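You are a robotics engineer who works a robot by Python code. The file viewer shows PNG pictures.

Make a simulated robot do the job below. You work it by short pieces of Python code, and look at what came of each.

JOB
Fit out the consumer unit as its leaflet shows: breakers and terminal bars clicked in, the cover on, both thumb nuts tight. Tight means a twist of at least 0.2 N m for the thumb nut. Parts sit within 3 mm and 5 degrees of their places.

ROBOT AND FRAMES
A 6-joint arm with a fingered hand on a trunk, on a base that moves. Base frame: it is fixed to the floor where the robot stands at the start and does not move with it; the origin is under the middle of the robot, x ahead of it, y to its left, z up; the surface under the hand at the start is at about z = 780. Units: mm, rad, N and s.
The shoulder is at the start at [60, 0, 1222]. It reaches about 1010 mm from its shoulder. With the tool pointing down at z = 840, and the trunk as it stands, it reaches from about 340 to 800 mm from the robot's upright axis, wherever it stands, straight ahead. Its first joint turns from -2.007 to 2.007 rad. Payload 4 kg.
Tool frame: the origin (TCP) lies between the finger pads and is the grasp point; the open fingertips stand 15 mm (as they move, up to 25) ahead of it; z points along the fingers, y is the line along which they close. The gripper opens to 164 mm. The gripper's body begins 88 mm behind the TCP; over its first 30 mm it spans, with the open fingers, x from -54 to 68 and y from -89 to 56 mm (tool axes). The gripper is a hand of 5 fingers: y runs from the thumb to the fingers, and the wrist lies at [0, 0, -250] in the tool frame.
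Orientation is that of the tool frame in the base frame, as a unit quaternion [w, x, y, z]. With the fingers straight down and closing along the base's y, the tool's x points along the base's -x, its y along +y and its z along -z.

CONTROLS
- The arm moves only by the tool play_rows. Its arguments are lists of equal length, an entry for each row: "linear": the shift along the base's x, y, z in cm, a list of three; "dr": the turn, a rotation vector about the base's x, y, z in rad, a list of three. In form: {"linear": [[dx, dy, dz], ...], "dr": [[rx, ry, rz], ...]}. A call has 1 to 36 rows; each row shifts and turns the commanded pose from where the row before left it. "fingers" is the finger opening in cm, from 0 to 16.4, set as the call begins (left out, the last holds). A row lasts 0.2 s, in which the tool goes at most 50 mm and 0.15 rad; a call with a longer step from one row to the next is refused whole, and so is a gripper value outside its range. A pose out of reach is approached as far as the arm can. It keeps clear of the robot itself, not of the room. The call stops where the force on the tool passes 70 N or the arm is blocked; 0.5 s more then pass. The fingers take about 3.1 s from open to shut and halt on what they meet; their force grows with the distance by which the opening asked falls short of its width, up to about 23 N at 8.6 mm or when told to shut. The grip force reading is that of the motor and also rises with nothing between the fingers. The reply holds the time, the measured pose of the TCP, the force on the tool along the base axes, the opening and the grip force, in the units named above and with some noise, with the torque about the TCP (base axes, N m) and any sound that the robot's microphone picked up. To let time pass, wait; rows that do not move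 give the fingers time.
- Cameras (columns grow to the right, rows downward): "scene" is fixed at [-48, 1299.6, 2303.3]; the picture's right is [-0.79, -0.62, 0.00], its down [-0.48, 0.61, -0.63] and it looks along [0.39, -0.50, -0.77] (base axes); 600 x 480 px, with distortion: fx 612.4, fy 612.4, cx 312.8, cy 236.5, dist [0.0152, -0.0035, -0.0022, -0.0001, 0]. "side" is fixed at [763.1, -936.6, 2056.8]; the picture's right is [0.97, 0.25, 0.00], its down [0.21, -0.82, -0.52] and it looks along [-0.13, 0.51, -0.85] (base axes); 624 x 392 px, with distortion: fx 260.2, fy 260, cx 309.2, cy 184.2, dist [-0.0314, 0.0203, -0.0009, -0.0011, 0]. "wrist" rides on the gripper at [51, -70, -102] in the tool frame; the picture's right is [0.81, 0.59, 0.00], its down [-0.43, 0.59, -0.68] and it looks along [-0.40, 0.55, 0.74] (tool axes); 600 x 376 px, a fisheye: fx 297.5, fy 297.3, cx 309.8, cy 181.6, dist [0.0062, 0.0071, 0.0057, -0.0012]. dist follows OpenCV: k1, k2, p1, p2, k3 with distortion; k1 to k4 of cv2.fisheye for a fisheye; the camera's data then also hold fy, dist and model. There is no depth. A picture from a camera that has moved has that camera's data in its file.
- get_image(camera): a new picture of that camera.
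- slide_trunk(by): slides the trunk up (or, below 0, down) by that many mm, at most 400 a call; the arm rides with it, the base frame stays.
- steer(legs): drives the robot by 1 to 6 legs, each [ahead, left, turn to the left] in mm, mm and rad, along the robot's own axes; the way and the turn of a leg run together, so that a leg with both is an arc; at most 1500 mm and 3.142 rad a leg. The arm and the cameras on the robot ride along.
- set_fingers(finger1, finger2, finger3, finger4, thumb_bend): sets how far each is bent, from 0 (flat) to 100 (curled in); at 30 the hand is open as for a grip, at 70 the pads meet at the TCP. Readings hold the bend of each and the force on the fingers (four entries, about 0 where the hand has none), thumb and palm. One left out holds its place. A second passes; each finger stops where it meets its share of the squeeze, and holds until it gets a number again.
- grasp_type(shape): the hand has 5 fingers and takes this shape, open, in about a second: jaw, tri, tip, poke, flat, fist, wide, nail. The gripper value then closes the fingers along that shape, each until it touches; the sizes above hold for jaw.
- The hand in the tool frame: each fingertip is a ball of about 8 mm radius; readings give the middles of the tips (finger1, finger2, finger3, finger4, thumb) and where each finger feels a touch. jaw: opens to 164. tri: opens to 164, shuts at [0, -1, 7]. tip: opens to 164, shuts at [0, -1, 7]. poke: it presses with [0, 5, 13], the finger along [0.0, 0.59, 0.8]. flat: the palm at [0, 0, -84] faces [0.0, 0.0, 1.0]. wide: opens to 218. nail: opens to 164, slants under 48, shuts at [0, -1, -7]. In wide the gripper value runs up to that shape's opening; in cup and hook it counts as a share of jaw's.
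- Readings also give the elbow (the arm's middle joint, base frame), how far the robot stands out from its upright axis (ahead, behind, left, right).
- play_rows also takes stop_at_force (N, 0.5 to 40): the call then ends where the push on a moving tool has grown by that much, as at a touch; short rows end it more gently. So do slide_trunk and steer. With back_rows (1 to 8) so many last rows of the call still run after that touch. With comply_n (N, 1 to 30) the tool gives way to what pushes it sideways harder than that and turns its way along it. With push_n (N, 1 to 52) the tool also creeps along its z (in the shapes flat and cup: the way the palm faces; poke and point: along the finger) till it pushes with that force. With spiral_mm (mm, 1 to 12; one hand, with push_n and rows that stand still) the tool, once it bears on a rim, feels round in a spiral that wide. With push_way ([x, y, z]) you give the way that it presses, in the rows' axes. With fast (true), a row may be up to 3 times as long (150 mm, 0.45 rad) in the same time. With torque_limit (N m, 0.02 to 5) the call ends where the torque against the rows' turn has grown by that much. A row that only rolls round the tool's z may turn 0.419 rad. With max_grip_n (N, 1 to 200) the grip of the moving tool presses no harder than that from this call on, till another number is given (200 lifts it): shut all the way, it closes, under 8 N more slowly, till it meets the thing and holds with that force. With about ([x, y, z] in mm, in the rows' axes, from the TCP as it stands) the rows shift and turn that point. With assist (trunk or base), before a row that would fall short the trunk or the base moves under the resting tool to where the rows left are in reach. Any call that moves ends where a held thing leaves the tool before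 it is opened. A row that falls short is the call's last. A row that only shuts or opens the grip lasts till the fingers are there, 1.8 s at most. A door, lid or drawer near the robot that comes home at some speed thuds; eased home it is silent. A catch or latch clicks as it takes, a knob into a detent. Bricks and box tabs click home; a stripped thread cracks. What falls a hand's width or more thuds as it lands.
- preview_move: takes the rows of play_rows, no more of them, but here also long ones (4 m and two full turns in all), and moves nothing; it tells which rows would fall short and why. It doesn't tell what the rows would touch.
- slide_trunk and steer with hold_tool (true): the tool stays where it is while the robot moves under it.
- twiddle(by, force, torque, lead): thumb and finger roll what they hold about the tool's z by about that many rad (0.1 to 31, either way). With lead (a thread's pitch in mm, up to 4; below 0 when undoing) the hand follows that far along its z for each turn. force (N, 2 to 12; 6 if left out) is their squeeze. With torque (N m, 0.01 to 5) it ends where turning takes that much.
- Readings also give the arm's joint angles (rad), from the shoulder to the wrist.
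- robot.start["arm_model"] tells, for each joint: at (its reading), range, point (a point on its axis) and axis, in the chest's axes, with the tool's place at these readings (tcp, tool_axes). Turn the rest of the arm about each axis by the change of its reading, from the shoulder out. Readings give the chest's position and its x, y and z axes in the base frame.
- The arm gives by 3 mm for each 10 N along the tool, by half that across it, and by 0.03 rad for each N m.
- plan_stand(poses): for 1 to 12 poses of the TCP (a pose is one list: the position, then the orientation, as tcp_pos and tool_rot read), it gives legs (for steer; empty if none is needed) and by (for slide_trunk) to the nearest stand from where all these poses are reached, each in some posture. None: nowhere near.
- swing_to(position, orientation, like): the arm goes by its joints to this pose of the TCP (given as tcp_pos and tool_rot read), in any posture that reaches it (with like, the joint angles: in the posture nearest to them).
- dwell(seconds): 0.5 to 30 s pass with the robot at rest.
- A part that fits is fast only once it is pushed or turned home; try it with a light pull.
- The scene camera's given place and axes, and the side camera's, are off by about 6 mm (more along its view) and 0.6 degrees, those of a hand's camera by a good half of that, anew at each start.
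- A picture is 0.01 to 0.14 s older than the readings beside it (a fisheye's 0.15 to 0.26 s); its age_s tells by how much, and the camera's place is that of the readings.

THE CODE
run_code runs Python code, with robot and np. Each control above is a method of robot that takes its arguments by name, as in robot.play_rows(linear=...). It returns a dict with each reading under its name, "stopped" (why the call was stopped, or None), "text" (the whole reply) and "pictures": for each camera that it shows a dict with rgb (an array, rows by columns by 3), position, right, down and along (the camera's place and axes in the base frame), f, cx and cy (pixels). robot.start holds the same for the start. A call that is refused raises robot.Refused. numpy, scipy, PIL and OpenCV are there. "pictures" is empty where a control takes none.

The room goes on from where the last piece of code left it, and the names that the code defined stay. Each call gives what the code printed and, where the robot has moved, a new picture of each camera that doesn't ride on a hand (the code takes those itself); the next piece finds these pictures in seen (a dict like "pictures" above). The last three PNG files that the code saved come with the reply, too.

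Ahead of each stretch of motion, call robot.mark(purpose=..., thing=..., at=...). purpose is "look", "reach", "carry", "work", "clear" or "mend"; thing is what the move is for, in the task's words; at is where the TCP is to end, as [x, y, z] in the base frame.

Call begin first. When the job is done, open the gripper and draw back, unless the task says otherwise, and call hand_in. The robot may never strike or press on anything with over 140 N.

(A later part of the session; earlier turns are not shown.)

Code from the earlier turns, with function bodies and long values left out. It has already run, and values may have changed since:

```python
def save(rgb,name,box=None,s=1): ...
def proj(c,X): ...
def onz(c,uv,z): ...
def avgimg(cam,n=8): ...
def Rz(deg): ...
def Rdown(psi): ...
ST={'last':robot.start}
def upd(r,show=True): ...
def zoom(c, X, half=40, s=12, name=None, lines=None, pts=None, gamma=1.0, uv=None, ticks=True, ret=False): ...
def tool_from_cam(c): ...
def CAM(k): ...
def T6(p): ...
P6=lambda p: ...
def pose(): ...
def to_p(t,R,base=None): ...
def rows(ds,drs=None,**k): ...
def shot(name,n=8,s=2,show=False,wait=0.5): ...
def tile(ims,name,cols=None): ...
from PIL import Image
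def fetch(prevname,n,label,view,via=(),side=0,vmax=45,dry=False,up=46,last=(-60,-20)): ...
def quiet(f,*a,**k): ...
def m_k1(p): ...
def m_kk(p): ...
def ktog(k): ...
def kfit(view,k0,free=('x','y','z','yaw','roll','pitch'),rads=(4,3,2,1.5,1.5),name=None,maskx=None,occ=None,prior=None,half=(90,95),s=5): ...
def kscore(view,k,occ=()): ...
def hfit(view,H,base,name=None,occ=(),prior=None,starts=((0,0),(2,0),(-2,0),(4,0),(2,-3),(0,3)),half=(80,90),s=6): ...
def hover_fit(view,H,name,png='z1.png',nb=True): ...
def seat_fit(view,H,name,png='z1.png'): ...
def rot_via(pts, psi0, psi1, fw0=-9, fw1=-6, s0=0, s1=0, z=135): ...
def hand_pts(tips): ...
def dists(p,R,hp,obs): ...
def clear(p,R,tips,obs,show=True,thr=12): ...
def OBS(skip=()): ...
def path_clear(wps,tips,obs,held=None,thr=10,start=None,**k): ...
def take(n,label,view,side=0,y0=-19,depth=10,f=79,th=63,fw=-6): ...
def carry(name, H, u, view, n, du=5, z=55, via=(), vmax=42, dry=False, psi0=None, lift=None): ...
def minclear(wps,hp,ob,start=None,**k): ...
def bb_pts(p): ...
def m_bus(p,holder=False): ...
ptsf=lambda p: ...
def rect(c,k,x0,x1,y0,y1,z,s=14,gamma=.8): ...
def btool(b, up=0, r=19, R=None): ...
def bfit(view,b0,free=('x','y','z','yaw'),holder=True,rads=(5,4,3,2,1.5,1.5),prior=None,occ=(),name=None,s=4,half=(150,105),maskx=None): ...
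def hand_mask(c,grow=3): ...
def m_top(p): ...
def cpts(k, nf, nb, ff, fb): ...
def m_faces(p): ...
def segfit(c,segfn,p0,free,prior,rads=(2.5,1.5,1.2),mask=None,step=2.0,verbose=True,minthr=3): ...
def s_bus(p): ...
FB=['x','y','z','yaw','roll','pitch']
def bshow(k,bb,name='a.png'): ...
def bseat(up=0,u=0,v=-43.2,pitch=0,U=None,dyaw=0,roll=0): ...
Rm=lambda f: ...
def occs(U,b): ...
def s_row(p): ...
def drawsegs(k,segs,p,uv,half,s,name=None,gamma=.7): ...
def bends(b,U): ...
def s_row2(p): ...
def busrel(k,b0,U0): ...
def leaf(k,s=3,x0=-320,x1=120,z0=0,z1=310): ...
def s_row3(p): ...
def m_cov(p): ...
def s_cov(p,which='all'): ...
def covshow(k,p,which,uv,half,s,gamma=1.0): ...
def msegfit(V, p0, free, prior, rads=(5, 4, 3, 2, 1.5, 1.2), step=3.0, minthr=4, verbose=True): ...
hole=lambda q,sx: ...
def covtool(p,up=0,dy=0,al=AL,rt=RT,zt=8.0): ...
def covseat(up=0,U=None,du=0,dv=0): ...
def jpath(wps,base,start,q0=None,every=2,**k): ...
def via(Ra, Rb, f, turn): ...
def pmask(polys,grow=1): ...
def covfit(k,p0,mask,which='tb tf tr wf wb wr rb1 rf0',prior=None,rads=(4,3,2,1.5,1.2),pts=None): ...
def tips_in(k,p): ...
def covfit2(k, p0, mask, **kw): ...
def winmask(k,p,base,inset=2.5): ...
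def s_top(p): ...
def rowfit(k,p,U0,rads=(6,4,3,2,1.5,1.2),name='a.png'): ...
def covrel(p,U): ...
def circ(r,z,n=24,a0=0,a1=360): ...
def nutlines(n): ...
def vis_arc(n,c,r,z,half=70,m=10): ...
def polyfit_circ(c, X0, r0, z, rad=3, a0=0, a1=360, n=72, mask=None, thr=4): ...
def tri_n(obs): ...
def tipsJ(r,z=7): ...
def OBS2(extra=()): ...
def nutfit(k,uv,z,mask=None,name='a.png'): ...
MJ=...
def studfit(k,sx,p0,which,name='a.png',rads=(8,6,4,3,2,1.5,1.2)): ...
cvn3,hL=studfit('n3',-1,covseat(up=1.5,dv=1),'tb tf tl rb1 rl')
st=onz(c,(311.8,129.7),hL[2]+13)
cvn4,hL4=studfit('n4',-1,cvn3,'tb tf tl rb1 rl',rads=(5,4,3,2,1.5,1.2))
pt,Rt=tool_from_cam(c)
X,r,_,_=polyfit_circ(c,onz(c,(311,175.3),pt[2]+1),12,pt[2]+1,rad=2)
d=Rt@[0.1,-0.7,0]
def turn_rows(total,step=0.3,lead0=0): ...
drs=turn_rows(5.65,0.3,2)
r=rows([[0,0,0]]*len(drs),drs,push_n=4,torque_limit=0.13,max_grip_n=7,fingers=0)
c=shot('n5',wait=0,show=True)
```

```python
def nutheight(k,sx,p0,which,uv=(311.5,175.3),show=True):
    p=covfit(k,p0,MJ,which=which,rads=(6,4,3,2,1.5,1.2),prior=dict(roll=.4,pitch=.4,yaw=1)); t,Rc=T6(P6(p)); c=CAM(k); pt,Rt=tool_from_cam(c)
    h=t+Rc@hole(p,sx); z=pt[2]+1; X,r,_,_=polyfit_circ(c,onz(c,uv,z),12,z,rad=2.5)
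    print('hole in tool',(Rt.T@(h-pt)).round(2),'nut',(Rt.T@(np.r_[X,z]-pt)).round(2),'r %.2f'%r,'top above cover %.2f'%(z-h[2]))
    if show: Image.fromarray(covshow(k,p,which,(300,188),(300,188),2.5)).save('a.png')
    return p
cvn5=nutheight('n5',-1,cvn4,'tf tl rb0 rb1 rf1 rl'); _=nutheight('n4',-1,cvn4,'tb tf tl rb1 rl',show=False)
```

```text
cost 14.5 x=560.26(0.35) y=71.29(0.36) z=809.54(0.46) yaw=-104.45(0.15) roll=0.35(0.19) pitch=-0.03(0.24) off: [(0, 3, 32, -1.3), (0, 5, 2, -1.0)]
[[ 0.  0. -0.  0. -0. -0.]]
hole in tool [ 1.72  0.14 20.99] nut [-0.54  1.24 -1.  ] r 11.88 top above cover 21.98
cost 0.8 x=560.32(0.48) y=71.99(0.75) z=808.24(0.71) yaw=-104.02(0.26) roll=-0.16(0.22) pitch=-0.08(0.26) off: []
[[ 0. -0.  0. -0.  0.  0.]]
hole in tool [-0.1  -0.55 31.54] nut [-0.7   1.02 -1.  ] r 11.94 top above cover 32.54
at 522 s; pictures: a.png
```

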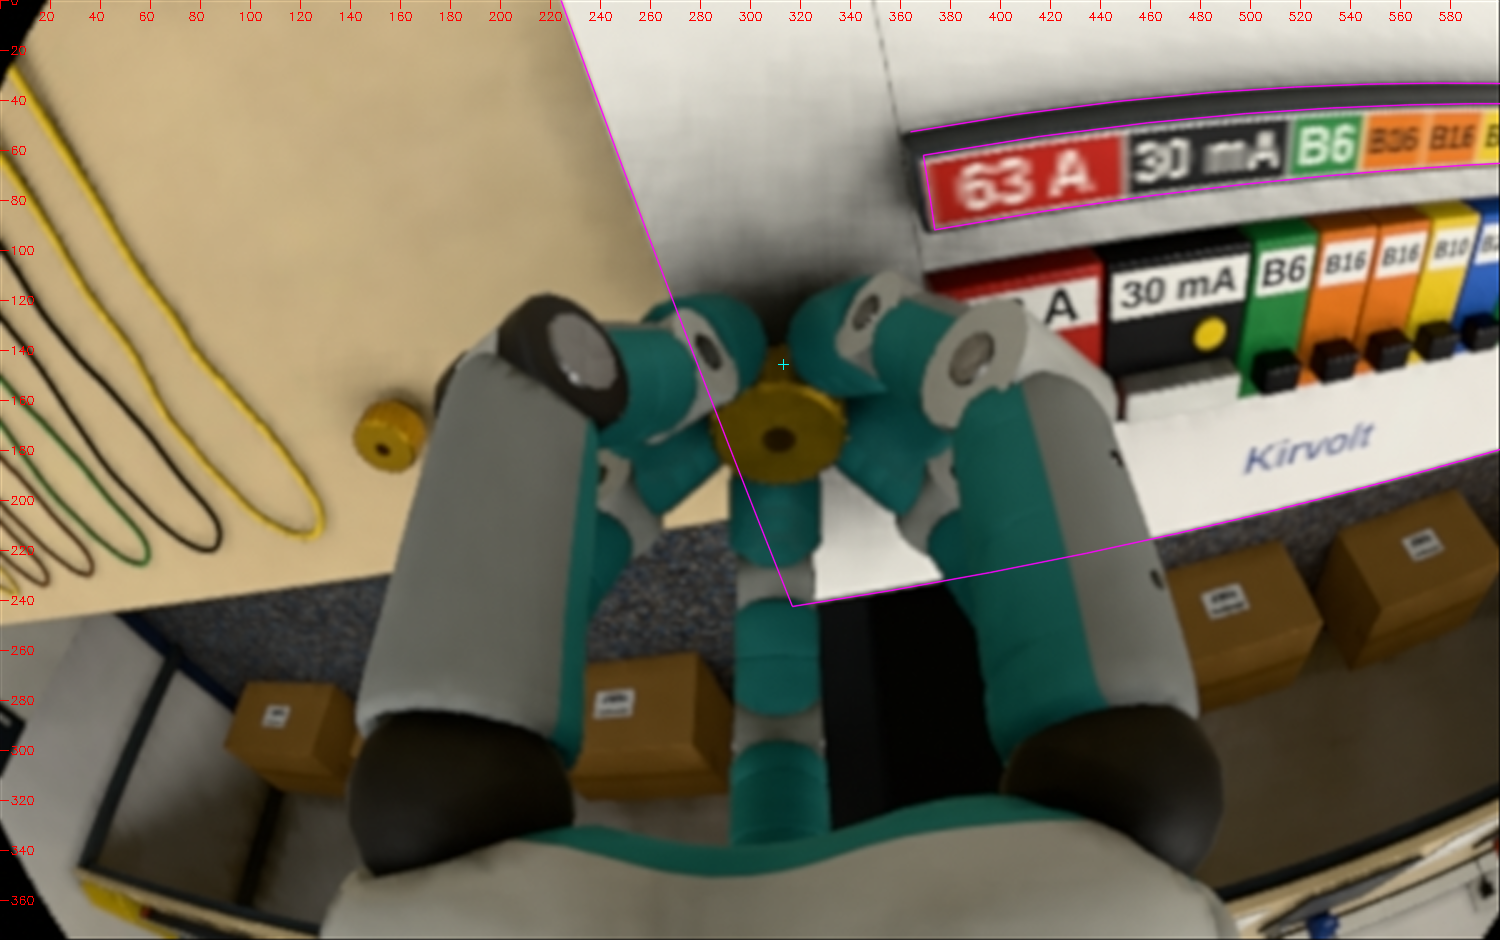

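```python
p,R=pose()
print(min((v,k) for a in range(0,72,6) for k,v in dists(p+[0,0,-2],Rdown(a),hand_pts(tipsJ(24)),OBS2()).items() if k[0] not in('unit',)))
def wind_back(a,up=0.8):
    drs=turn_rows(-a,0.40,1); ds=[[0,0,0]]*len(drs); ds[1]=[0,0,up]
    return rows(ds,drs,fingers=3.1)
def stroke(a,tl=0.13,g=7,step=0.3,push=4):
    upd(robot.play_rows(linear=[[0,0,0]],dr=[[0,0,0]],fingers=0,max_grip_n=g))
    drs=turn_rows(a,step); return rows([[0,0,0]]*len(drs),drs,push_n=push,torque_limit=tl)
wind_back(5.65)
r=stroke(5.65); print(r['text'])
c=shot('n6',wait=0,show=True)
```

```text
(np.float64(6.2356913198275805), ('cover', 'f1'))
t 526.2 tcp [595.4 209.8 878.2] psi 62.0 z [-0.01 -0.   -1.  ] F [-0.1 -0.1  0. ] M [ 0.02  0.01 -0.03] open 32.1 grip 0.0 ff [0.0, 0.0, 0.0, 0.0, 0.0, 0.0] stop None
   >> joints allow a turn about the tool's z of: [5.76, -0.175]
t 527.3 tcp [595.4 209.9 878. ] psi 61.6 z [-0.01  0.   -1.  ] F [ 0.3 -0.8  0.2] M [0.02 0.01 0.02] open 23.1 grip 5.0 ff [5.7, 4.5, 4.3, 5.0, 4.2, 0.2] stop None
   >> mean force: [0.16, 0.0, 0.19] | touch: [[12.8, -4.2, 6.8], [6.4, 11.0, 5.8], [-7.3, 10.9, 6.9], [-11.6, -3.5, 7.0], [0.1, -13.2, 5.5]] | joints allow a turn about the tool's z of: [5.76, -0.175]
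t 532.1 tcp [596.3 209.  878.4] psi 97.9 z [-0.  0. -1.] F [ 1.1 -2.3  3.7] M [0.02 0.01 0.01] open 22.1 grip 6.4 ff [8.2, 8.2, 5.9, 7.2, 6.4, 0.0] stop None
   >> touch: [[11.7, -3.0, 7.0], [7.2, 10.8, 7.0], [-7.1, 11.0, 6.1], [-12.1, -3.9, 7.0], [-1.2, -13.3, 6.0]] | joints allow a turn about the tool's z of: [0.175, -5.76]
time_s: 532.1
tcp_pos: [596.3, 209.0, 878.4]
tool_rot: [0.0, 0.754, -0.657, -0.001]
wrist_force: [1.1, -2.3, 3.7]
moment: [0.02, 0.01, 0.01]
opening: 22.1
grip_force: 6.4
shape: jaw
bend: [65.0, 65.0, 65.0, 65.0, 64.0]
finger forces: [8.2, 8.2, 5.9, 7.2, 6.4, 0.0]
fingertips: [[17.2, -5.5, 6.6], [10.6, 14.3, 7.5], [-11.1, 15.3, 5.9], [-18.6, -4.5, 7.2], [-0.3, -18.8, 5.9]]
touch: [[11.7, -3.0, 7.0], [7.2, 10.8, 7.0], [-7.1, 11.0, 6.1], [-12.1, -3.9, 7.0], [-1.2, -13.3, 6.0]]
joint angles: [0.18, 0.597, 0.0, 2.166, 0.0, 0.379, 2.827]
elbow: [410.1, 242.3, 1490.3]
joints allow a turn about the tool's z of: [0.175, -5.76]
trunk travel left (down, up): [-748.0, 242.0]
robot x, y, heading: [122.5, 284.6, -0.001]
stands out: [573.0, 349.0, 308.0, 310.0]
chest position: [126.6, 285.5, 1218.1]
chest axes: [[1.0, -0.0003, -0.0012], [0.0003, 1.0, -0.0003], [0.0012, 0.0003, 1.0]]
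n6 rest tcp [596.57 211.44 876.89] psi 97.69 z [-1.9  1.1]
at 532 s; pictures: scene, side, n6.png
```

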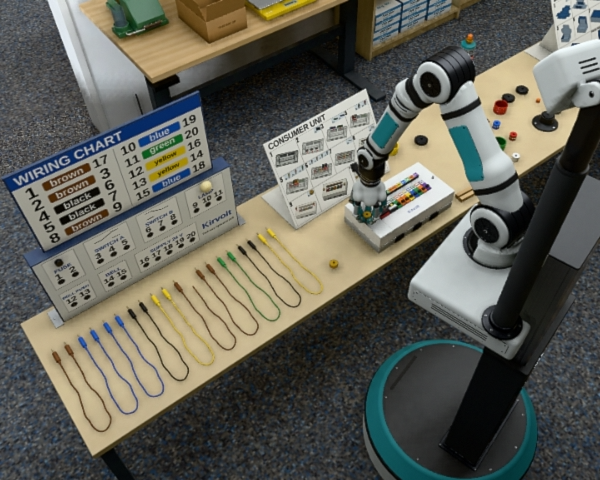

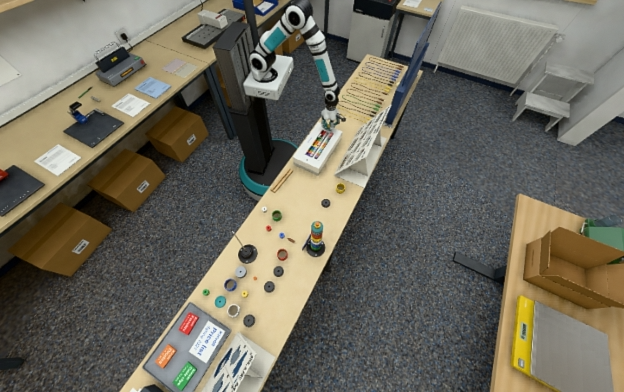

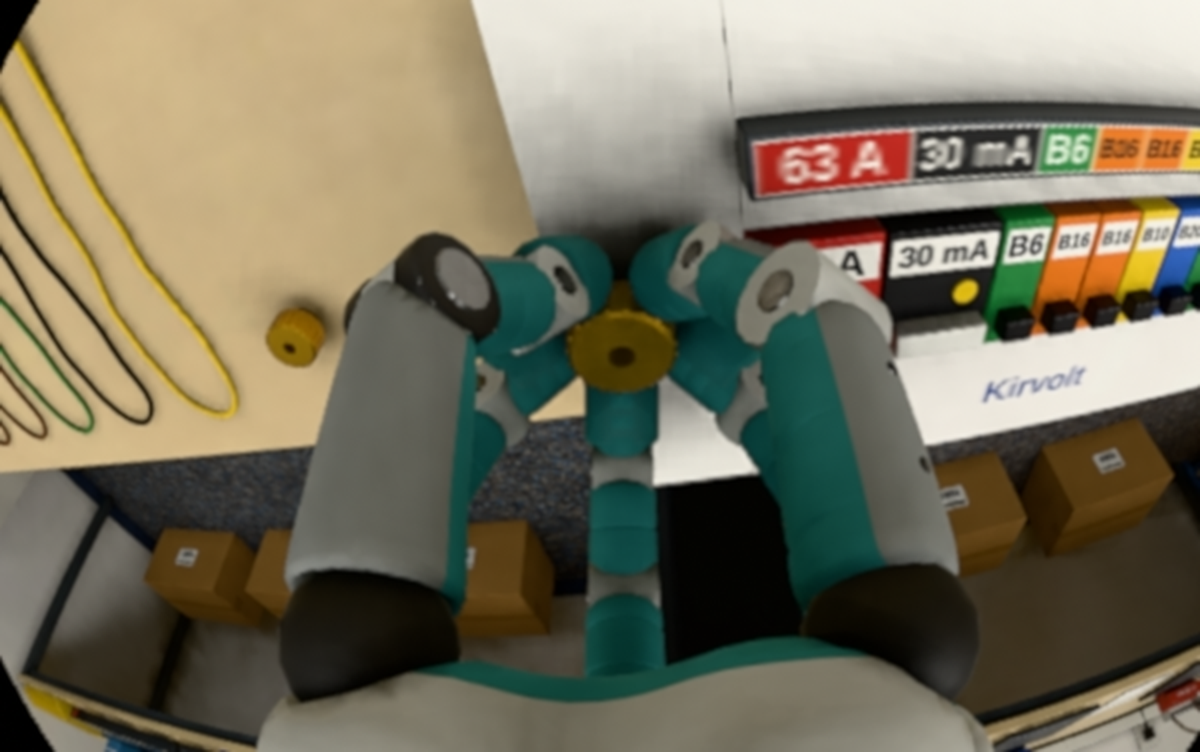

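```python
def nutheight(k,sx,p0,which,uv,show=True,yaws=(0,-2,-4,2,4)):
    c=CAM(k); pt,Rt=tool_from_cam(c); best=None
    for dy in yaws:
        Q=Rz(dy); t,Rc=T6(P6(p0)); q=to_p(pt+Q@(t-pt),Q@Rc,p0)
        v=dict(c=k,seg=lambda p:s_cov(p,which),mask=MJ)
        import io,contextlib; f=io.StringIO()
        with contextlib.redirect_stdout(f): p=msegfit([v],q,FB,dict(x=3,y=3,z=2,roll=.3,pitch=.3,yaw=2),rads=(6,4,3,2,1.5,1.2),minthr=10)[0]
        t,Rc=T6(P6(p)); e=np.linalg.norm((t+Rc@hole(p,sx)-pt)[:2]); cost=float(f.getvalue().split()[1])
        sc=e+abs(p['z']-p0['z'])*.5+cost*.05
        if best is None or sc<best[0]: best=(sc,p,dy,f.getvalue().split('\n')[0])
    p=best[1]; print(best[2],best[3]); t,Rc=T6(P6(p)); h=t+Rc@hole(p,sx)
    # the nut's top: on the tool's axis (with the camera's known small offset)
    X,_,_,_=polyfit_circ(c,onz(c,uv,pt[2]+1),3.1,pt[2]+1,rad=2.5,n=36); u=proj(c,np.r_[X,pt[2]+1])
    zs=np.linspace(-8,6,57); d=[np.linalg.norm(proj(c,pt+Rt@[-0.6,1.0,z])-u) for z in zs]; zt=zs[np.argmin(d)]
    print('hole in tool',(Rt.T@(h-pt)).round(2),'nut px',u.round(2),'z_tool %.2f'%zt,'top above cover %.2f'%(pt[2]-zt-h[2]))
    if show: Image.fromarray(covshow(k,p,which,(300,188),(300,188),2.5)).save('a.png')
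    return p
_=nutheight('n5',-1,cvn5,'tf tl rb0 rf1',(311.5,175.5),show=False); cvn6=nutheight('n6',-1,cvn5,'tf tl rb0 rf1',(310.7,177.7))
```

```text
0 cost 1.2 x=560.42(0.32) y=71.20(0.33) z=809.71(0.43) yaw=-104.46(0.14) roll=0.42(0.17) pitch=-0.04(0.21) off: []
hole in tool [ 1.81  0.03 20.84] nut px [311.42 175.8 ] z_tool -1.00 top above cover 21.84
-4 cost 2.6 x=551.73(0.33) y=74.38(0.35) z=808.86(0.45) yaw=-108.25(0.14) roll=0.46(0.18) pitch=0.04(0.21) off: []
hole in tool [ 1.16  0.3  19.14] nut px [310.4  178.03] z_tool -2.50 top above cover 21.64
at 532 s; pictures: a.png
```

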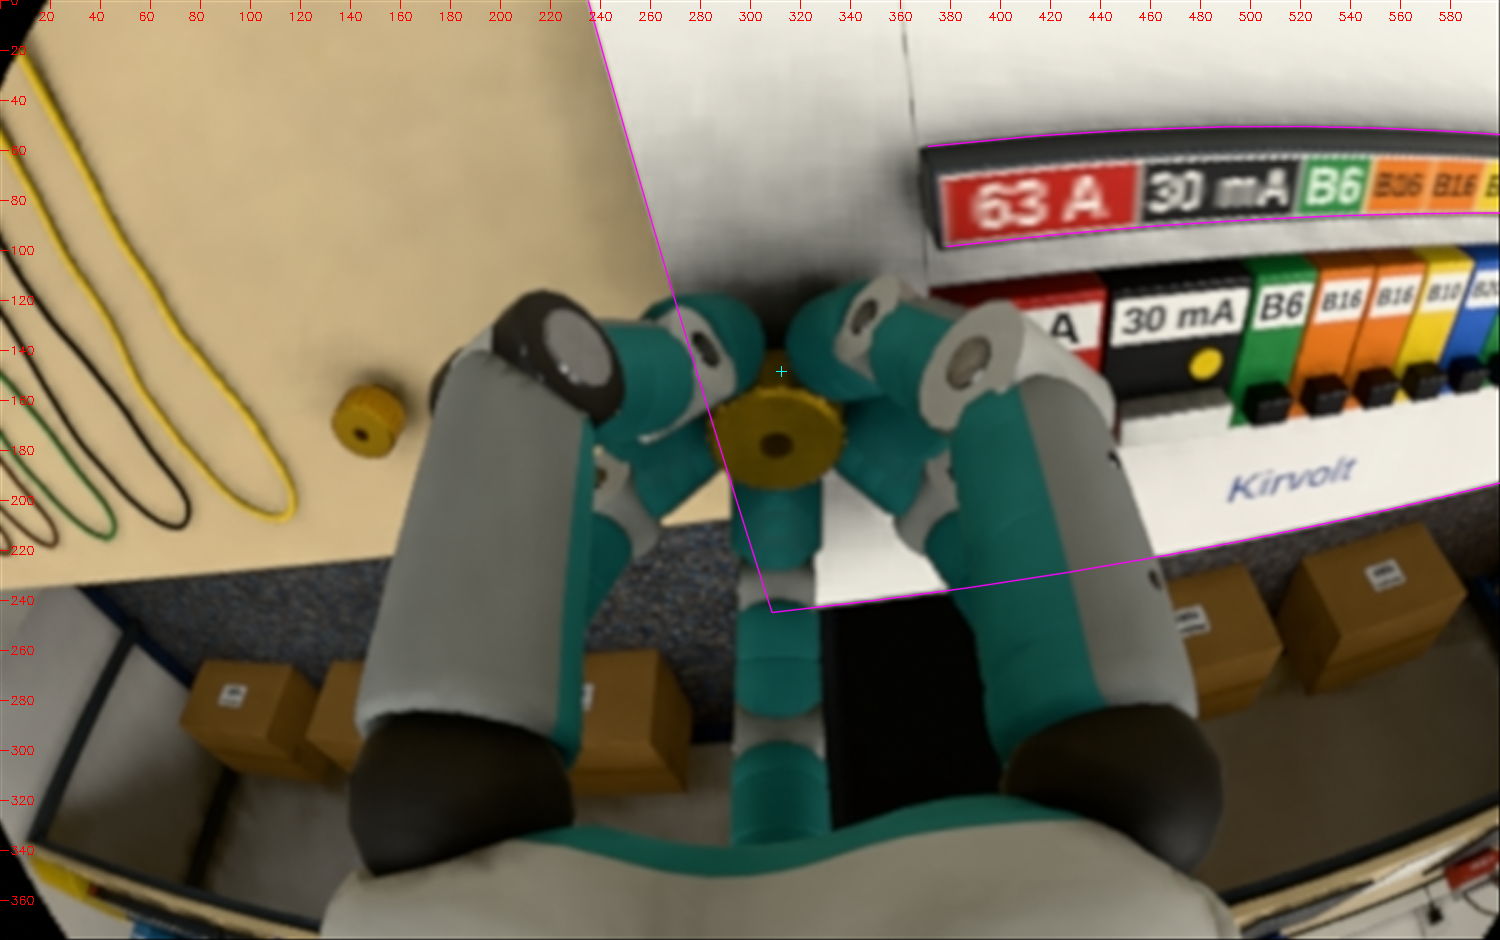

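```python
r=rows([[0,0,1.2],[0,0,1.2],[0,0,1.2],[0,0,1.0],[0,0,0],[0,0,0],[0,0,0]]); print(r['text'])
```

```text
t 533.5 tcp [596.2 209.8 878.4] psi 98.0 z [-0. -0. -1.] F [ 2.  -2.4 -2.8] M [-0.01  0.   -0.03] open 21.7 grip 6.8 ff [7.6, 7.0, 4.8, 6.7, 5.6, 0.0] stop None
   >> mean force: [2.31, -1.78, -3.12] | touch: [[12.5, -3.5, 7.1], [6.7, 10.9, 6.8], [-7.1, 10.7, 6.1], [-11.3, -4.0, 7.1], [-1.6, -13.4, 5.9]] | joints allow a turn about the tool's z of: [0.175, -5.76]
time_s: 533.5
tcp_pos: [596.2, 209.8, 878.4]
tool_rot: [0.001, 0.755, -0.656, -0.001]
wrist_force: [2.0, -2.4, -2.8]
mean force: [2.31, -1.78, -3.12]
moment: [-0.01, 0.0, -0.03]
opening: 21.7
grip_force: 6.8
shape: jaw
bend: [65.0, 65.0, 65.0, 65.0, 64.0]
finger forces: [7.6, 7.0, 4.8, 6.7, 5.6, 0.0]
fingertips: [[17.2, -5.5, 6.6], [10.6, 14.3, 7.5], [-11.1, 15.3, 5.9], [-18.6, -4.5, 7.2], [-1.0, -19.2, 7.3]]
touch: [[12.5, -3.5, 7.1], [6.7, 10.9, 6.8], [-7.1, 10.7, 6.1], [-11.3, -4.0, 7.1], [-1.6, -13.4, 5.9]]
joint angles: [0.18, 0.592, 0.0, 2.169, 0.0, 0.38, 2.826]
elbow: [411.3, 242.1, 1490.8]
joints allow a turn about the tool's z of: [0.175, -5.76]
trunk travel left (down, up): [-748.0, 242.0]
robot x, y, heading: [122.5, 284.6, -0.001]
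stands out: [573.0, 349.0, 308.0, 310.0]
chest position: [128.8, 283.7, 1218.9]
chest axes: [[1.0, -0.0003, -0.002], [0.0003, 1.0, -0.0002], [0.002, 0.0002, 1.0]]
at 534 s; pictures: scene, side
```

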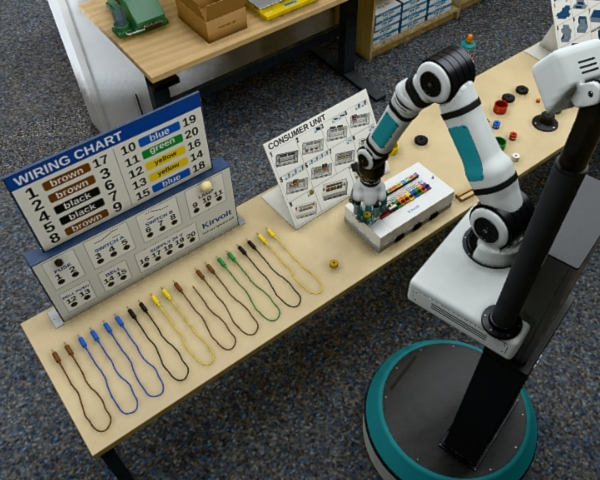

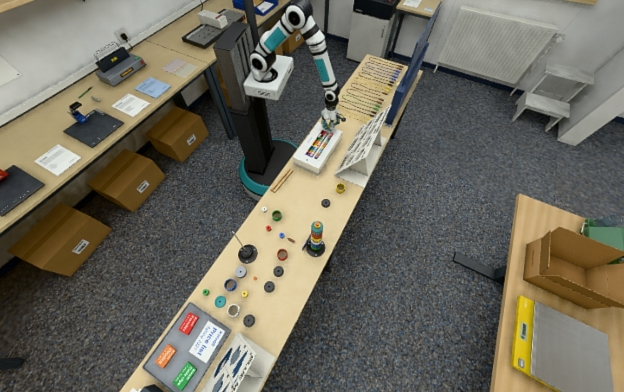

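```python
def wind_back(a,d=(0,0,0.8)):
    drs=turn_rows(-a,0.40,1); ds=[[0,0,0]]*len(drs); ds[1]=list(d)
    return rows(ds,drs,fingers=3.1)
wind_back(5.65,(0.6,-0.5,-1.0))
r=stroke(5.65); print(r['stopped'],r['joint angles'][6])
c=shot('n7',wait=0.5)
```

```text
t 538.6 tcp [596.6 209.1 880.4] psi 61.8 z [-0.01  0.   -1.  ] F [-0.5  0.8  0.9] M [ 0.03  0.   -0.02] open 30.5 grip 0.1 ff [0.1, 0.0, 0.0, 0.0, 0.0, 0.0] stop None
   >> joints allow a turn about the tool's z of: [5.76, -0.175]
t 539.9 tcp [596.6 209.3 880.3] psi 61.6 z [-0.  0. -1.] F [-0.3  0.8 -0.6] M [ 0.01 -0.02  0.02] open 21.7 grip 4.5 ff [4.4, 4.9, 3.9, 5.5, 4.2, 0.1] stop None
   >> mean force: [0.16, 0.44, 0.49] | touch: [[11.8, -2.9, 5.9], [8.1, 9.8, 6.9], [-6.5, 10.8, 5.7], [-11.1, -5.1, 7.2], [-1.5, -11.8, 6.4]] | joints allow a turn about the tool's z of: [5.76, -0.175]
t 544.7 tcp [595.7 208.7 878.9] psi 97.8 z [-0. -0. -1.] F [-1.1  0.6  2.7] M [ 0.03 -0.01  0.03] open 22.1 grip 7.0 ff [6.3, 7.2, 6.1, 7.6, 6.2, 0.1] stop None
   >> touch: [[11.9, -3.1, 5.4], [8.4, 9.6, 6.5], [-8.0, 11.0, 5.7], [-11.5, -4.7, 6.7], [-1.1, -12.0, 5.9]] | joints allow a turn about the tool's z of: [0.175, -5.76]
None 2.834
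t 545.2 tcp [595.7 208.7 878.9] psi 97.8 z [-0. -0. -1.] F [-1.2  0.7  3.7] M [ 0.03 -0.01  0.01] open 22.1 grip 7.9 ff [6.4, 7.1, 6.1, 7.5, 6.3, 0.0] stop None
   >> mean force: [-1.4, 0.02, 2.85] | touch: [[11.7, -2.5, 6.1], [8.5, 10.4, 6.1], [-8.3, 11.1, 7.4], [-12.4, -4.5, 7.0], [-0.8, -12.0, 6.6]]
n7 rest tcp [595.04 211.21 877.68] psi 97.65 z [-2.5 -2.5]
at 545 s; pictures: scene, side
```

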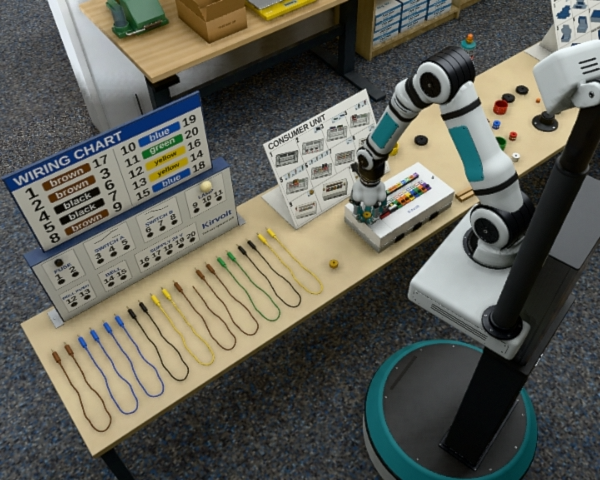

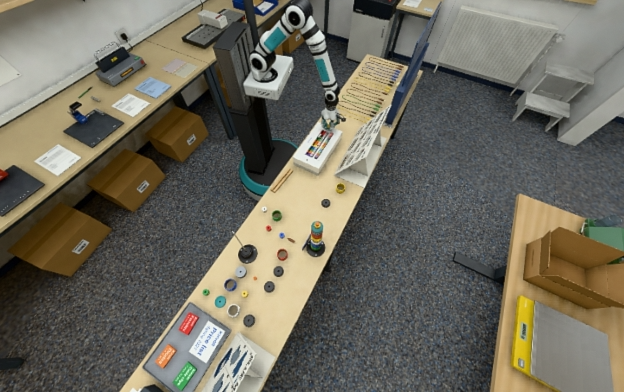

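```python
cvn7=nutheight('n7',-1,cvn5,'tf tl rb0 rf1',(311,175))
ims=[zoom(CAM(k),None,(36,36),8,uv=(311,165),gamma=.6) for k in('n5','n6','n7')]; tile(ims,'b.png')
```

```text
0 cost 1.4 x=559.99(0.32) y=71.27(0.34) z=809.50(0.43) yaw=-104.20(0.14) roll=0.47(0.17) pitch=0.07(0.22) off: []
hole in tool [ 1.18  0.23 19.23] nut px [310.61 176.61] z_tool -1.50 top above cover 20.72
at 545 s; pictures: a.png, b.png
```

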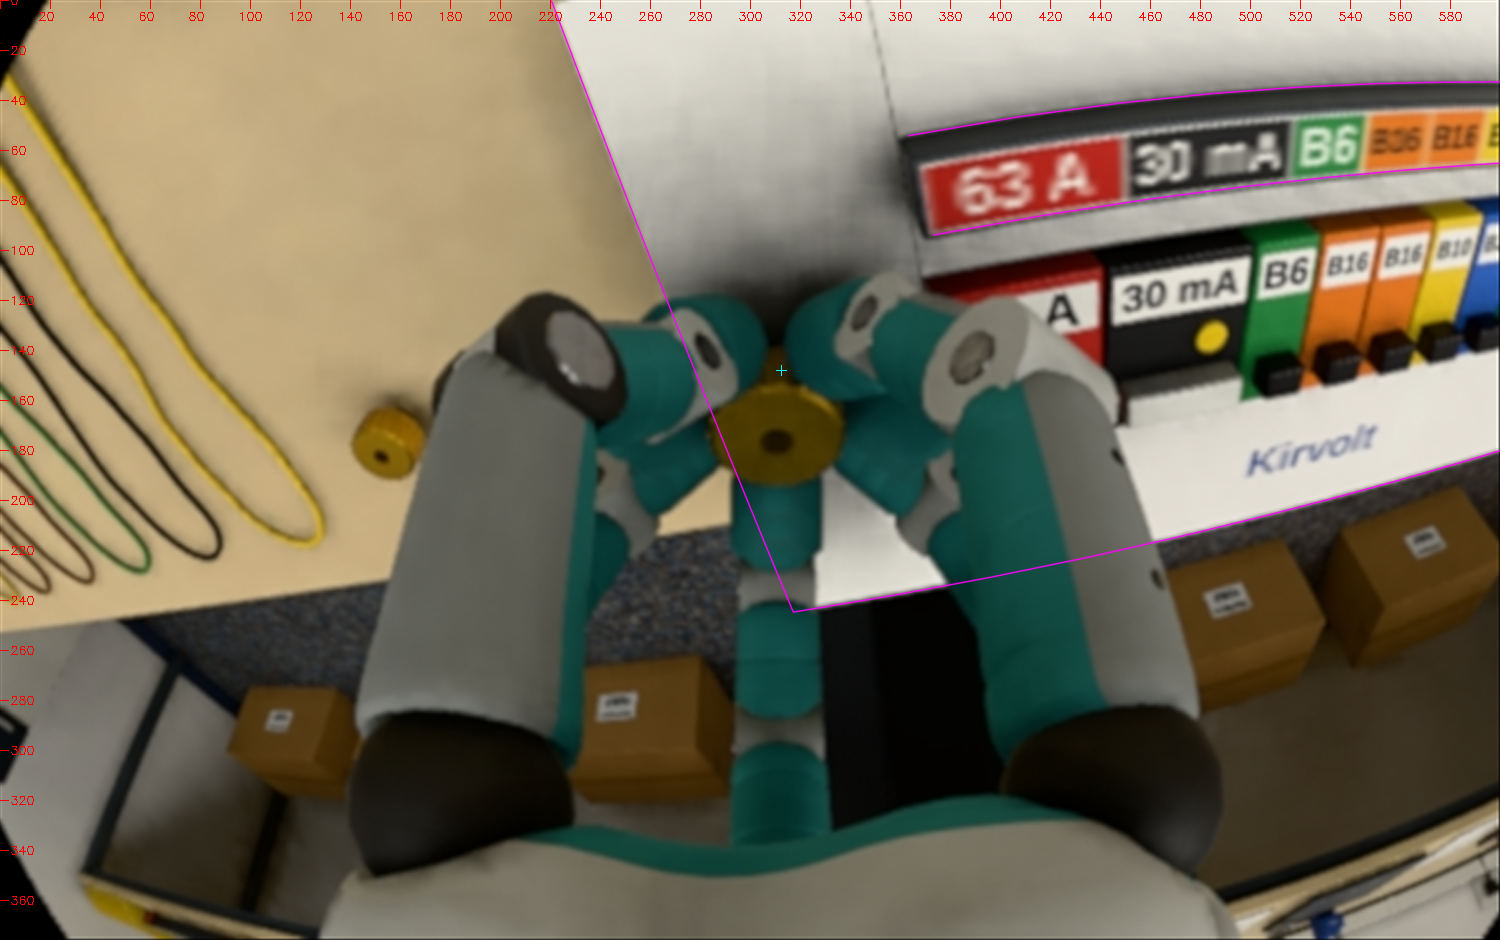

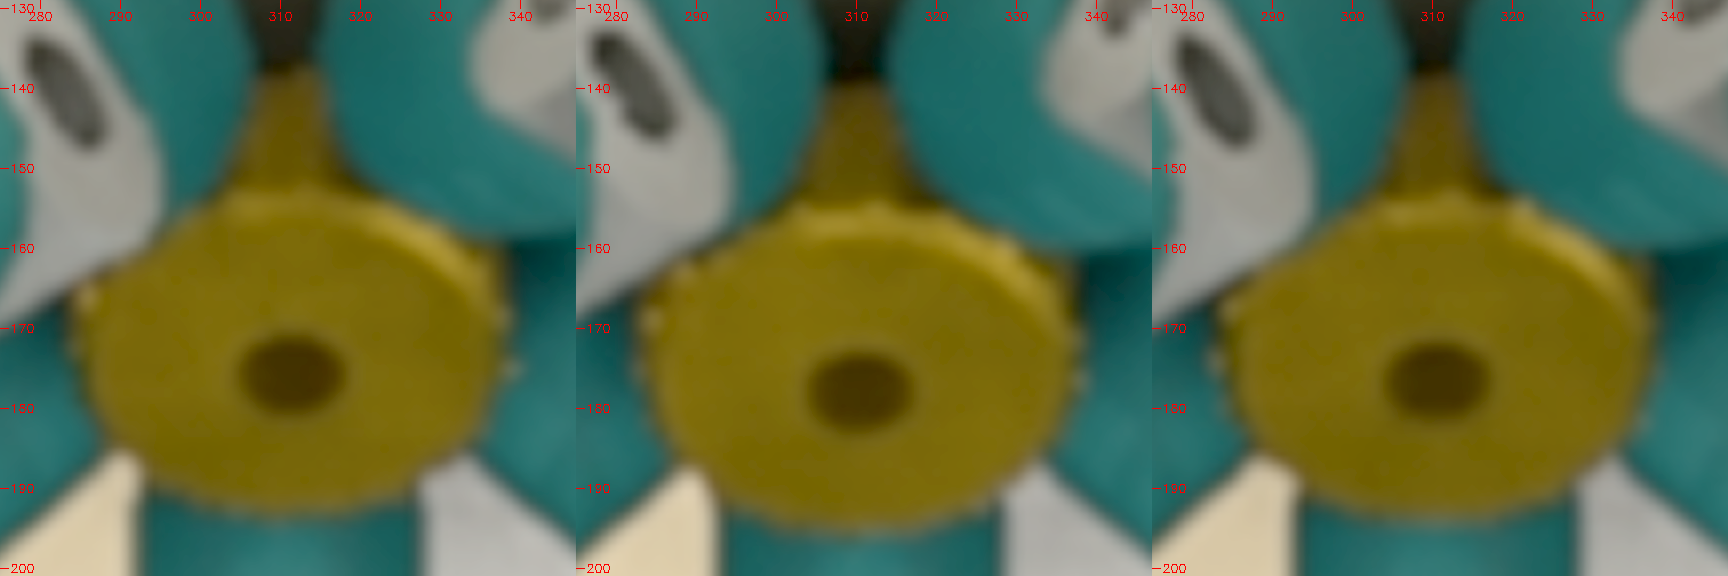

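```python
for i in range(2):
    wind_back(5.65,(-0.3,0,1.5))
    r=stroke(5.65); print('>>',r['stopped'],r['joint angles'][6],r['moment'],[l for l in r['text'].split('\n') if 'sound' in l or 'heard' in l])
    if r['stopped']: break
c=shot('n8',wait=0.5)
print(r['text'])
```

```text
t 549.9 tcp [594.7 208.7 877.9] psi 62.0 z [-0.01  0.   -1.  ] F [-0.2  0.4  0.6] M [ 0.   -0.01 -0.01] open 31.0 grip 0.0 ff [0.0, 0.0, 0.0, 0.0, 0.0, 0.0] stop None
   >> joints allow a turn about the tool's z of: [5.76, -0.175]
t 551.2 tcp [595.  208.6 878.1] psi 61.8 z [-0.01  0.   -1.  ] F [0.6 1.4 0. ] M [-0.01 -0.02 -0.02] open 23.3 grip 5.6 ff [3.4, 4.6, 4.2, 5.3, 3.9, 0.0] stop None
   >> mean force: [0.18, 0.15, 0.47] | touch: [[11.9, -2.8, 6.2], [7.7, 9.9, 6.2], [-7.9, 10.0, 6.4], [-13.2, -3.6, 7.0], [0.1, -12.9, 5.9]] | joints allow a turn about the tool's z of: [5.76, -0.175]
t 556.0 tcp [595.  209.5 876.4] psi 97.5 z [-0.  0. -1.] F [0.6 1.9 3.6] M [0.04 0.03 0.  ] open 22.9 grip 6.6 ff [5.8, 6.8, 6.7, 8.4, 5.3, 0.0] stop None
   >> touch: [[12.4, -4.7, 6.0], [8.0, 9.9, 5.7], [-8.2, 9.6, 6.1], [-13.1, -3.2, 6.8], [-0.2, -13.5, 5.7]] | joints allow a turn about the tool's z of: [0.175, -5.76]
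>> None 2.822 [0.04, 0.03, 0.0] []
t 560.6 tcp [594.1 207.8 876.7] psi 61.8 z [-0.   -0.01 -1.  ] F [ 0.  -0.5 -0.4] M [ 0.06  0.   -0.01] open 31.8 grip 0.0 ff [0.0, 0.1, 0.0, 0.0, 0.0, 0.0] stop None
   >> joints allow a turn about the tool's z of: [5.76, -0.175]
t 561.9 tcp [594.1 208.2 876.5] psi 61.6 z [-0.   -0.01 -1.  ] F [0.4 1.5 0.1] M [ 0.01 -0.03 -0.02] open 22.4 grip 4.7 ff [3.6, 4.1, 4.8, 5.5, 3.5, 0.0] stop None
   >> mean force: [-0.01, 0.61, 0.44] | touch: [[10.2, -4.8, 6.4], [6.3, 10.2, 7.2], [-9.2, 9.8, 7.0], [-12.5, -4.3, 6.5], [0.6, -13.3, 6.3]] | joints allow a turn about the tool's z of: [5.76, -0.175]
t 565.8 tcp [595.7 209.  875.7] psi -176.8 z [ 0. -0. -1.] F [ 3.  -0.5  0.5] M [-0.04 -0.01  0.18] open 22.4 grip 7.7 ff [5.9, 7.0, 6.6, 8.6, 6.2, 0.1] stop stopped in row 16: the torque grew by the amount asked; the commanded pose is now the measured one
   >> touch: [[10.8, -4.0, 5.9], [7.2, 10.0, 6.1], [-7.5, 9.8, 6.6], [-13.5, -3.7, 6.9], [-1.4, -12.8, 5.8]] | joints allow a turn about the tool's z of: [1.571, -4.363] | stopped in row 16: the torque grew by the amount asked; the commanded pose is now the measured one
>> stopped in row 16: the torque grew by the amount asked; the commanded pose is now the measured one 1.344 [-0.04, -0.01, 0.18] []
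t 566.3 tcp [595.7 208.9 875.7] psi -176.8 z [ 0. -0. -1.] F [2.4 0.3 0.9] M [ 0.01 -0.01  0.18] open 22.4 grip 6.8 ff [5.9, 7.1, 6.5, 8.5, 6.1, 0.1] stop None
   >> mean force: [1.8, 0.68, 0.44] | touch: [[11.0, -3.9, 6.0], [7.1, 10.5, 6.1], [-8.5, 10.0, 7.8], [-13.8, -4.2, 7.3], [-0.8, -12.9, 6.6]]
n8 rest tcp [596.55 210.2  874.92] psi -176.73 z [ 0.1 -5.8]
time_s: 565.8
tcp_pos: [595.7, 209.0, 875.7]
tool_rot: [0.002, 1.0, 0.028, 0.001]
wrist_force: [3.0, -0.5, 0.5]
moment: [-0.04, -0.01, 0.18]
opening: 22.4
grip_force: 7.7
shape: jaw
bend: [65.0, 66.0, 65.0, 64.0, 64.0]
finger forces: [5.9, 7.0, 6.6, 8.6, 6.2, 0.1]
fingertips: [[17.0, -5.8, 5.6], [11.5, 12.7, 5.5], [-12.2, 14.0, 7.5], [-18.3, -4.7, 6.8], [0.0, -19.0, 5.9]]
touch: [[10.8, -4.0, 5.9], [7.2, 10.0, 6.1], [-7.5, 9.8, 6.6], [-13.5, -3.7, 6.9], [-1.4, -12.8, 5.8]]
joint angles: [0.178, 0.602, 0.0, 2.166, -0.009, 0.372, 1.344]
elbow: [414.9, 240.7, 1487.1]
joints allow a turn about the tool's z of: [1.571, -4.363]
trunk travel left (down, up): [-748.0, 242.0]
robot x, y, heading: [122.5, 284.6, -0.001]
stands out: [540.0, 349.0, 308.0, 310.0]
chest position: [127.1, 283.3, 1218.9]
chest axes: [[1.0, -0.0003, -0.0016], [0.0003, 1.0, -0.0006], [0.0016, 0.0006, 1.0]]
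stopped in row 16: the torque grew by the amount asked; the commanded pose is now the measured one
at 566 s; pictures: scene, side
```

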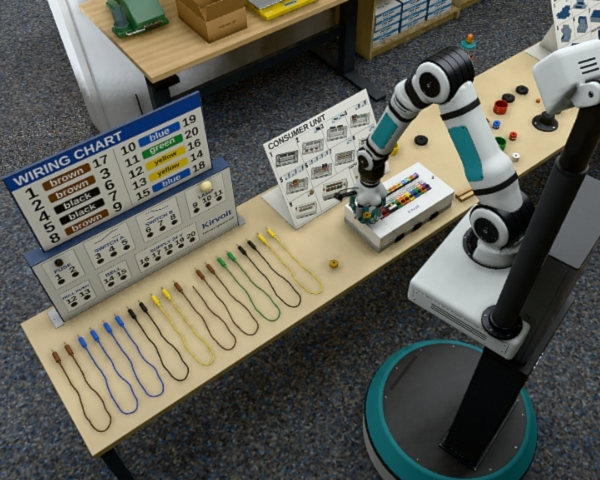

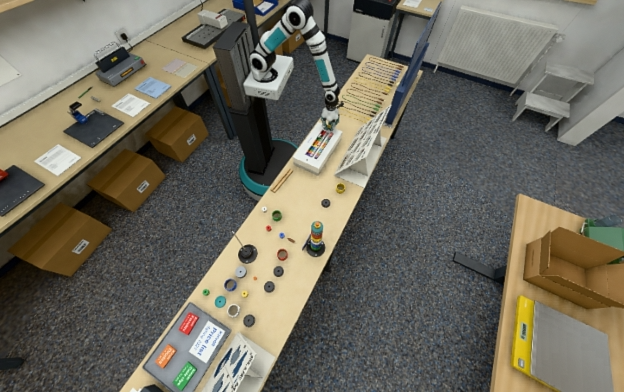

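```python
upd(robot.play_rows(linear=[[0,0,0]],dr=[[0,0,0]],fingers=0,max_grip_n=13))
drs=[[0,0,-0.04]]*20
r=rows([[0,0,0]]*len(drs),drs,torque_limit=0.12); print(r['text'])
c=shot('n9',wait=0.5,show=True)
```

```text
t 567.0 tcp [595.7 209.  875.3] psi -176.7 z [ 0. -0. -1.] F [ 2.9 -0.2  0.1] M [0.02 0.   0.16] open 22.3 grip 13.0 ff [11.2, 12.3, 10.9, 14.8, 10.3, 0.1] stop None
   >> mean force: [2.57, 0.19, 0.14] | touch: [[11.0, -3.4, 5.8], [6.7, 10.2, 5.6], [-7.1, 10.1, 5.9], [-12.7, -4.4, 7.3], [-1.3, -12.6, 5.0]] | joints allow a turn about the tool's z of: [1.571, -4.363]
t 568.3 tcp [595.3 208.7 875.3] psi 177.4 z [-0. -0. -1.] F [ 0.6  0.4 -0.1] M [ 0.02 -0.01  0.25] open 22.3 grip 13.0 ff [13.2, 8.7, 10.1, 14.7, 11.6, 0.0] stop stopped in row 4: the torque grew by the amount asked; the commanded pose is now the measured one
   >> touch: [[12.1, -4.9, 6.1], [2.1, 12.0, 4.9], [-7.2, 10.2, 6.5], [-13.4, -4.7, 7.5], [-0.6, -12.6, 5.8]] | joints allow a turn about the tool's z of: [1.571, -4.363] | stopped in row 4: the torque grew by the amount asked; the commanded pose is now the measured one
time_s: 568.3
tcp_pos: [595.3, 208.7, 875.3]
tool_rot: [0.001, 1.0, -0.023, -0.002]
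wrist_force: [0.6, 0.4, -0.1]
moment: [0.02, -0.01, 0.25]
opening: 22.3
grip_force: 13.0
shape: jaw
bend: [66.0, 67.0, 66.0, 65.0, 64.0]
finger forces: [13.2, 8.7, 10.1, 14.7, 11.6, 0.0]
fingertips: [[15.8, -5.2, 6.4], [4.1, 16.5, 5.9], [-10.1, 14.4, 5.5], [-18.3, -4.7, 6.8], [-0.1, -18.6, 6.3]]
touch: [[12.1, -4.9, 6.1], [2.1, 12.0, 4.9], [-7.2, 10.2, 6.5], [-13.4, -4.7, 7.5], [-0.6, -12.6, 5.8]]
joint angles: [0.18, 0.604, 0.0, 2.162, -0.003, 0.375, 1.442]
elbow: [413.1, 241.6, 1489.8]
joints allow a turn about the tool's z of: [1.571, -4.363]
trunk travel left (down, up): [-748.0, 242.0]
robot x, y, heading: [122.4, 284.6, -0.001]
stands out: [548.0, 349.0, 308.0, 310.0]
chest position: [126.9, 283.3, 1218.9]
chest axes: [[1.0, -0.0003, -0.0014], [0.0003, 1.0, -0.0005], [0.0014, 0.0005, 1.0]]
stopped in row 4: the torque grew by the amount asked; the commanded pose is now the measured one
t 568.9 tcp [595.3 207.8 875.4] psi 177.1 z [-0.  0. -1.] F [-1.5 -1.4 -1. ] M [ 0.03 -0.02  0.23] open 22.8 grip 13.1 ff [13.4, 10.2, 10.0, 14.6, 12.9, 0.1] stop None
   >> mean force: [-0.74, -0.22, -0.08] | touch: [[11.4, -3.8, 5.9], [2.7, 10.2, 6.2], [-6.7, 10.1, 6.4], [-13.1, -5.2, 6.3], [-1.1, -13.7, 6.7]]
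n9 rest tcp [596.09 209.6  874.8 ] psi 177.19 z [-2.6 -0.9]
at 569 s; pictures: scene, side, n9.png
```

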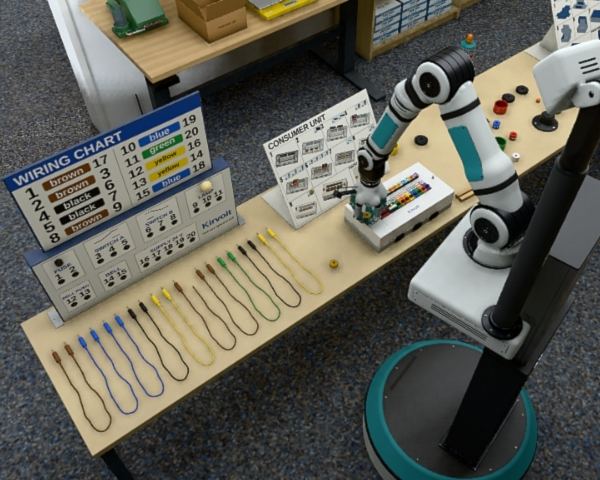

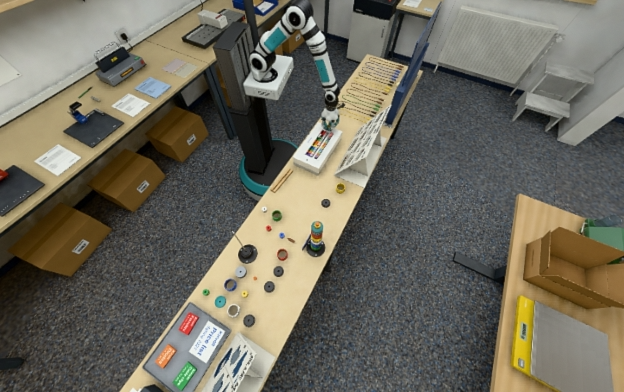

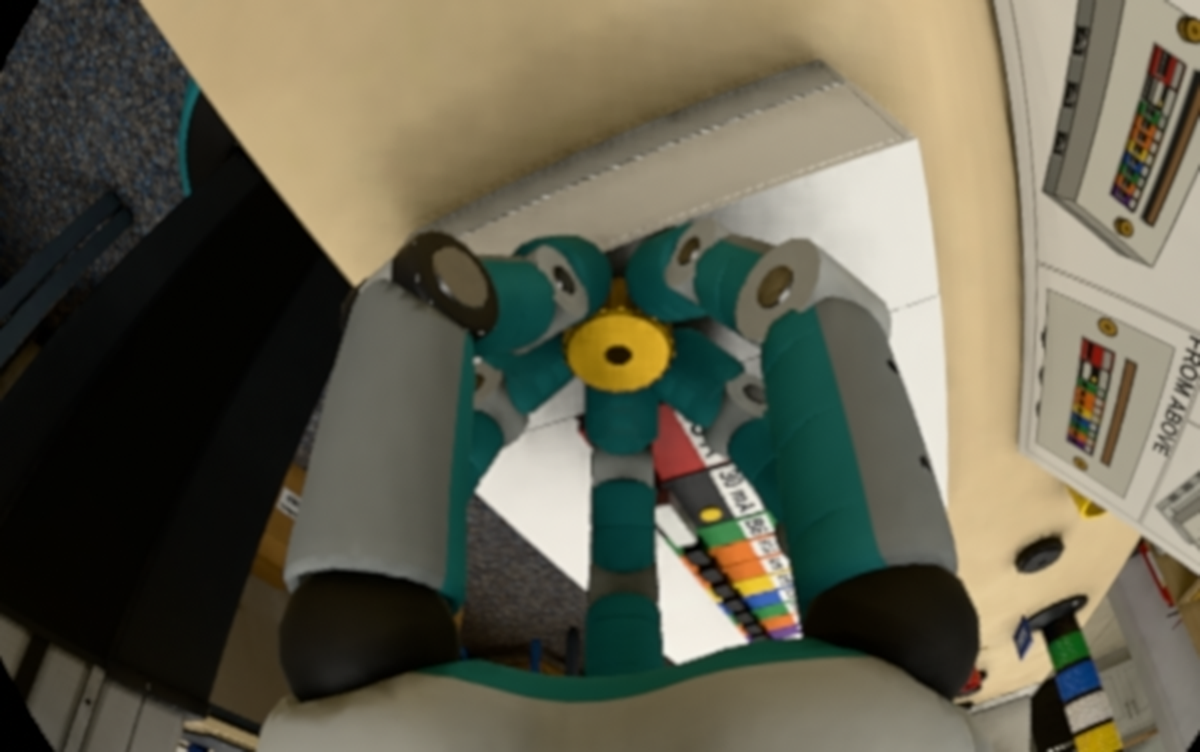

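```python
drs=[[0,0,-0.03]]*12
r=rows([[0,0,0]]*len(drs),drs,torque_limit=0.11); print(r['text'])
r=upd(robot.dwell(seconds=0.5))
c=avgimg('wrist',4); save(c['rgb'],'a.png',None,2)
```

```text
t 572.6 tcp [596.3 209.2 874.4] psi 156.3 z [ 0.  0. -1.] F [-2.5  2.2  0.3] M [-0.05  0.01  0.14] open 22.1 grip 13.0 ff [12.6, 13.0, 10.8, 12.1, 11.7, 0.0] stop None
   >> touch: [[13.1, -0.7, 5.4], [10.0, 8.8, 7.3], [-10.3, 7.7, 5.5], [-11.3, -3.5, 6.5], [0.3, -13.1, 6.5]] | joints allow a turn about the tool's z of: [1.222, -4.712]
time_s: 572.6
tcp_pos: [596.3, 209.2, 874.4]
tool_rot: [-0.001, 0.979, -0.205, 0.0]
wrist_force: [-2.5, 2.2, 0.3]
moment: [-0.05, 0.01, 0.14]
opening: 22.1
grip_force: 13.0
shape: jaw
bend: [66.0, 65.0, 66.0, 66.0, 64.0]
finger forces: [12.6, 13.0, 10.8, 12.1, 11.7, 0.0]
fingertips: [[17.6, -1.9, 6.2], [13.2, 12.9, 6.5], [-14.3, 12.2, 5.5], [-15.9, -5.8, 5.9], [0.3, -17.9, 5.7]]
touch: [[13.1, -0.7, 5.4], [10.0, 8.8, 7.3], [-10.3, 7.7, 5.5], [-11.3, -3.5, 6.5], [0.3, -13.1, 6.5]]
joint angles: [0.18, 0.602, 0.0, 2.166, 0.003, 0.372, 1.799]
elbow: [413.1, 241.6, 1489.8]
joints allow a turn about the tool's z of: [1.222, -4.712]
trunk travel left (down, up): [-748.0, 242.0]
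robot x, y, heading: [122.5, 284.7, -0.001]
stands out: [572.0, 349.0, 308.0, 310.0]
chest position: [126.5, 283.6, 1219.0]
chest axes: [[1.0, -0.0002, -0.0011], [0.0002, 1.0, -0.0008], [0.0011, 0.0008, 1.0]]
t 573.2 tcp [596.3 209.3 874.4] psi 156.2 z [ 0.  0. -1.] F [-3.5  2.4  0.8] M [-0.02  0.01  0.14] open 22.1 grip 13.1 ff [12.9, 13.2, 11.8, 11.7, 11.5, 0.0] stop None
   >> mean force: [-2.93, 2.51, 0.02] | touch: [[13.4, -0.9, 5.5], [10.2, 8.5, 7.7], [-8.7, 9.3, 5.3], [-11.1, -3.8, 6.4], [0.0, -12.1, 5.9]]
at 573 s; pictures: scene, side, a.png
```

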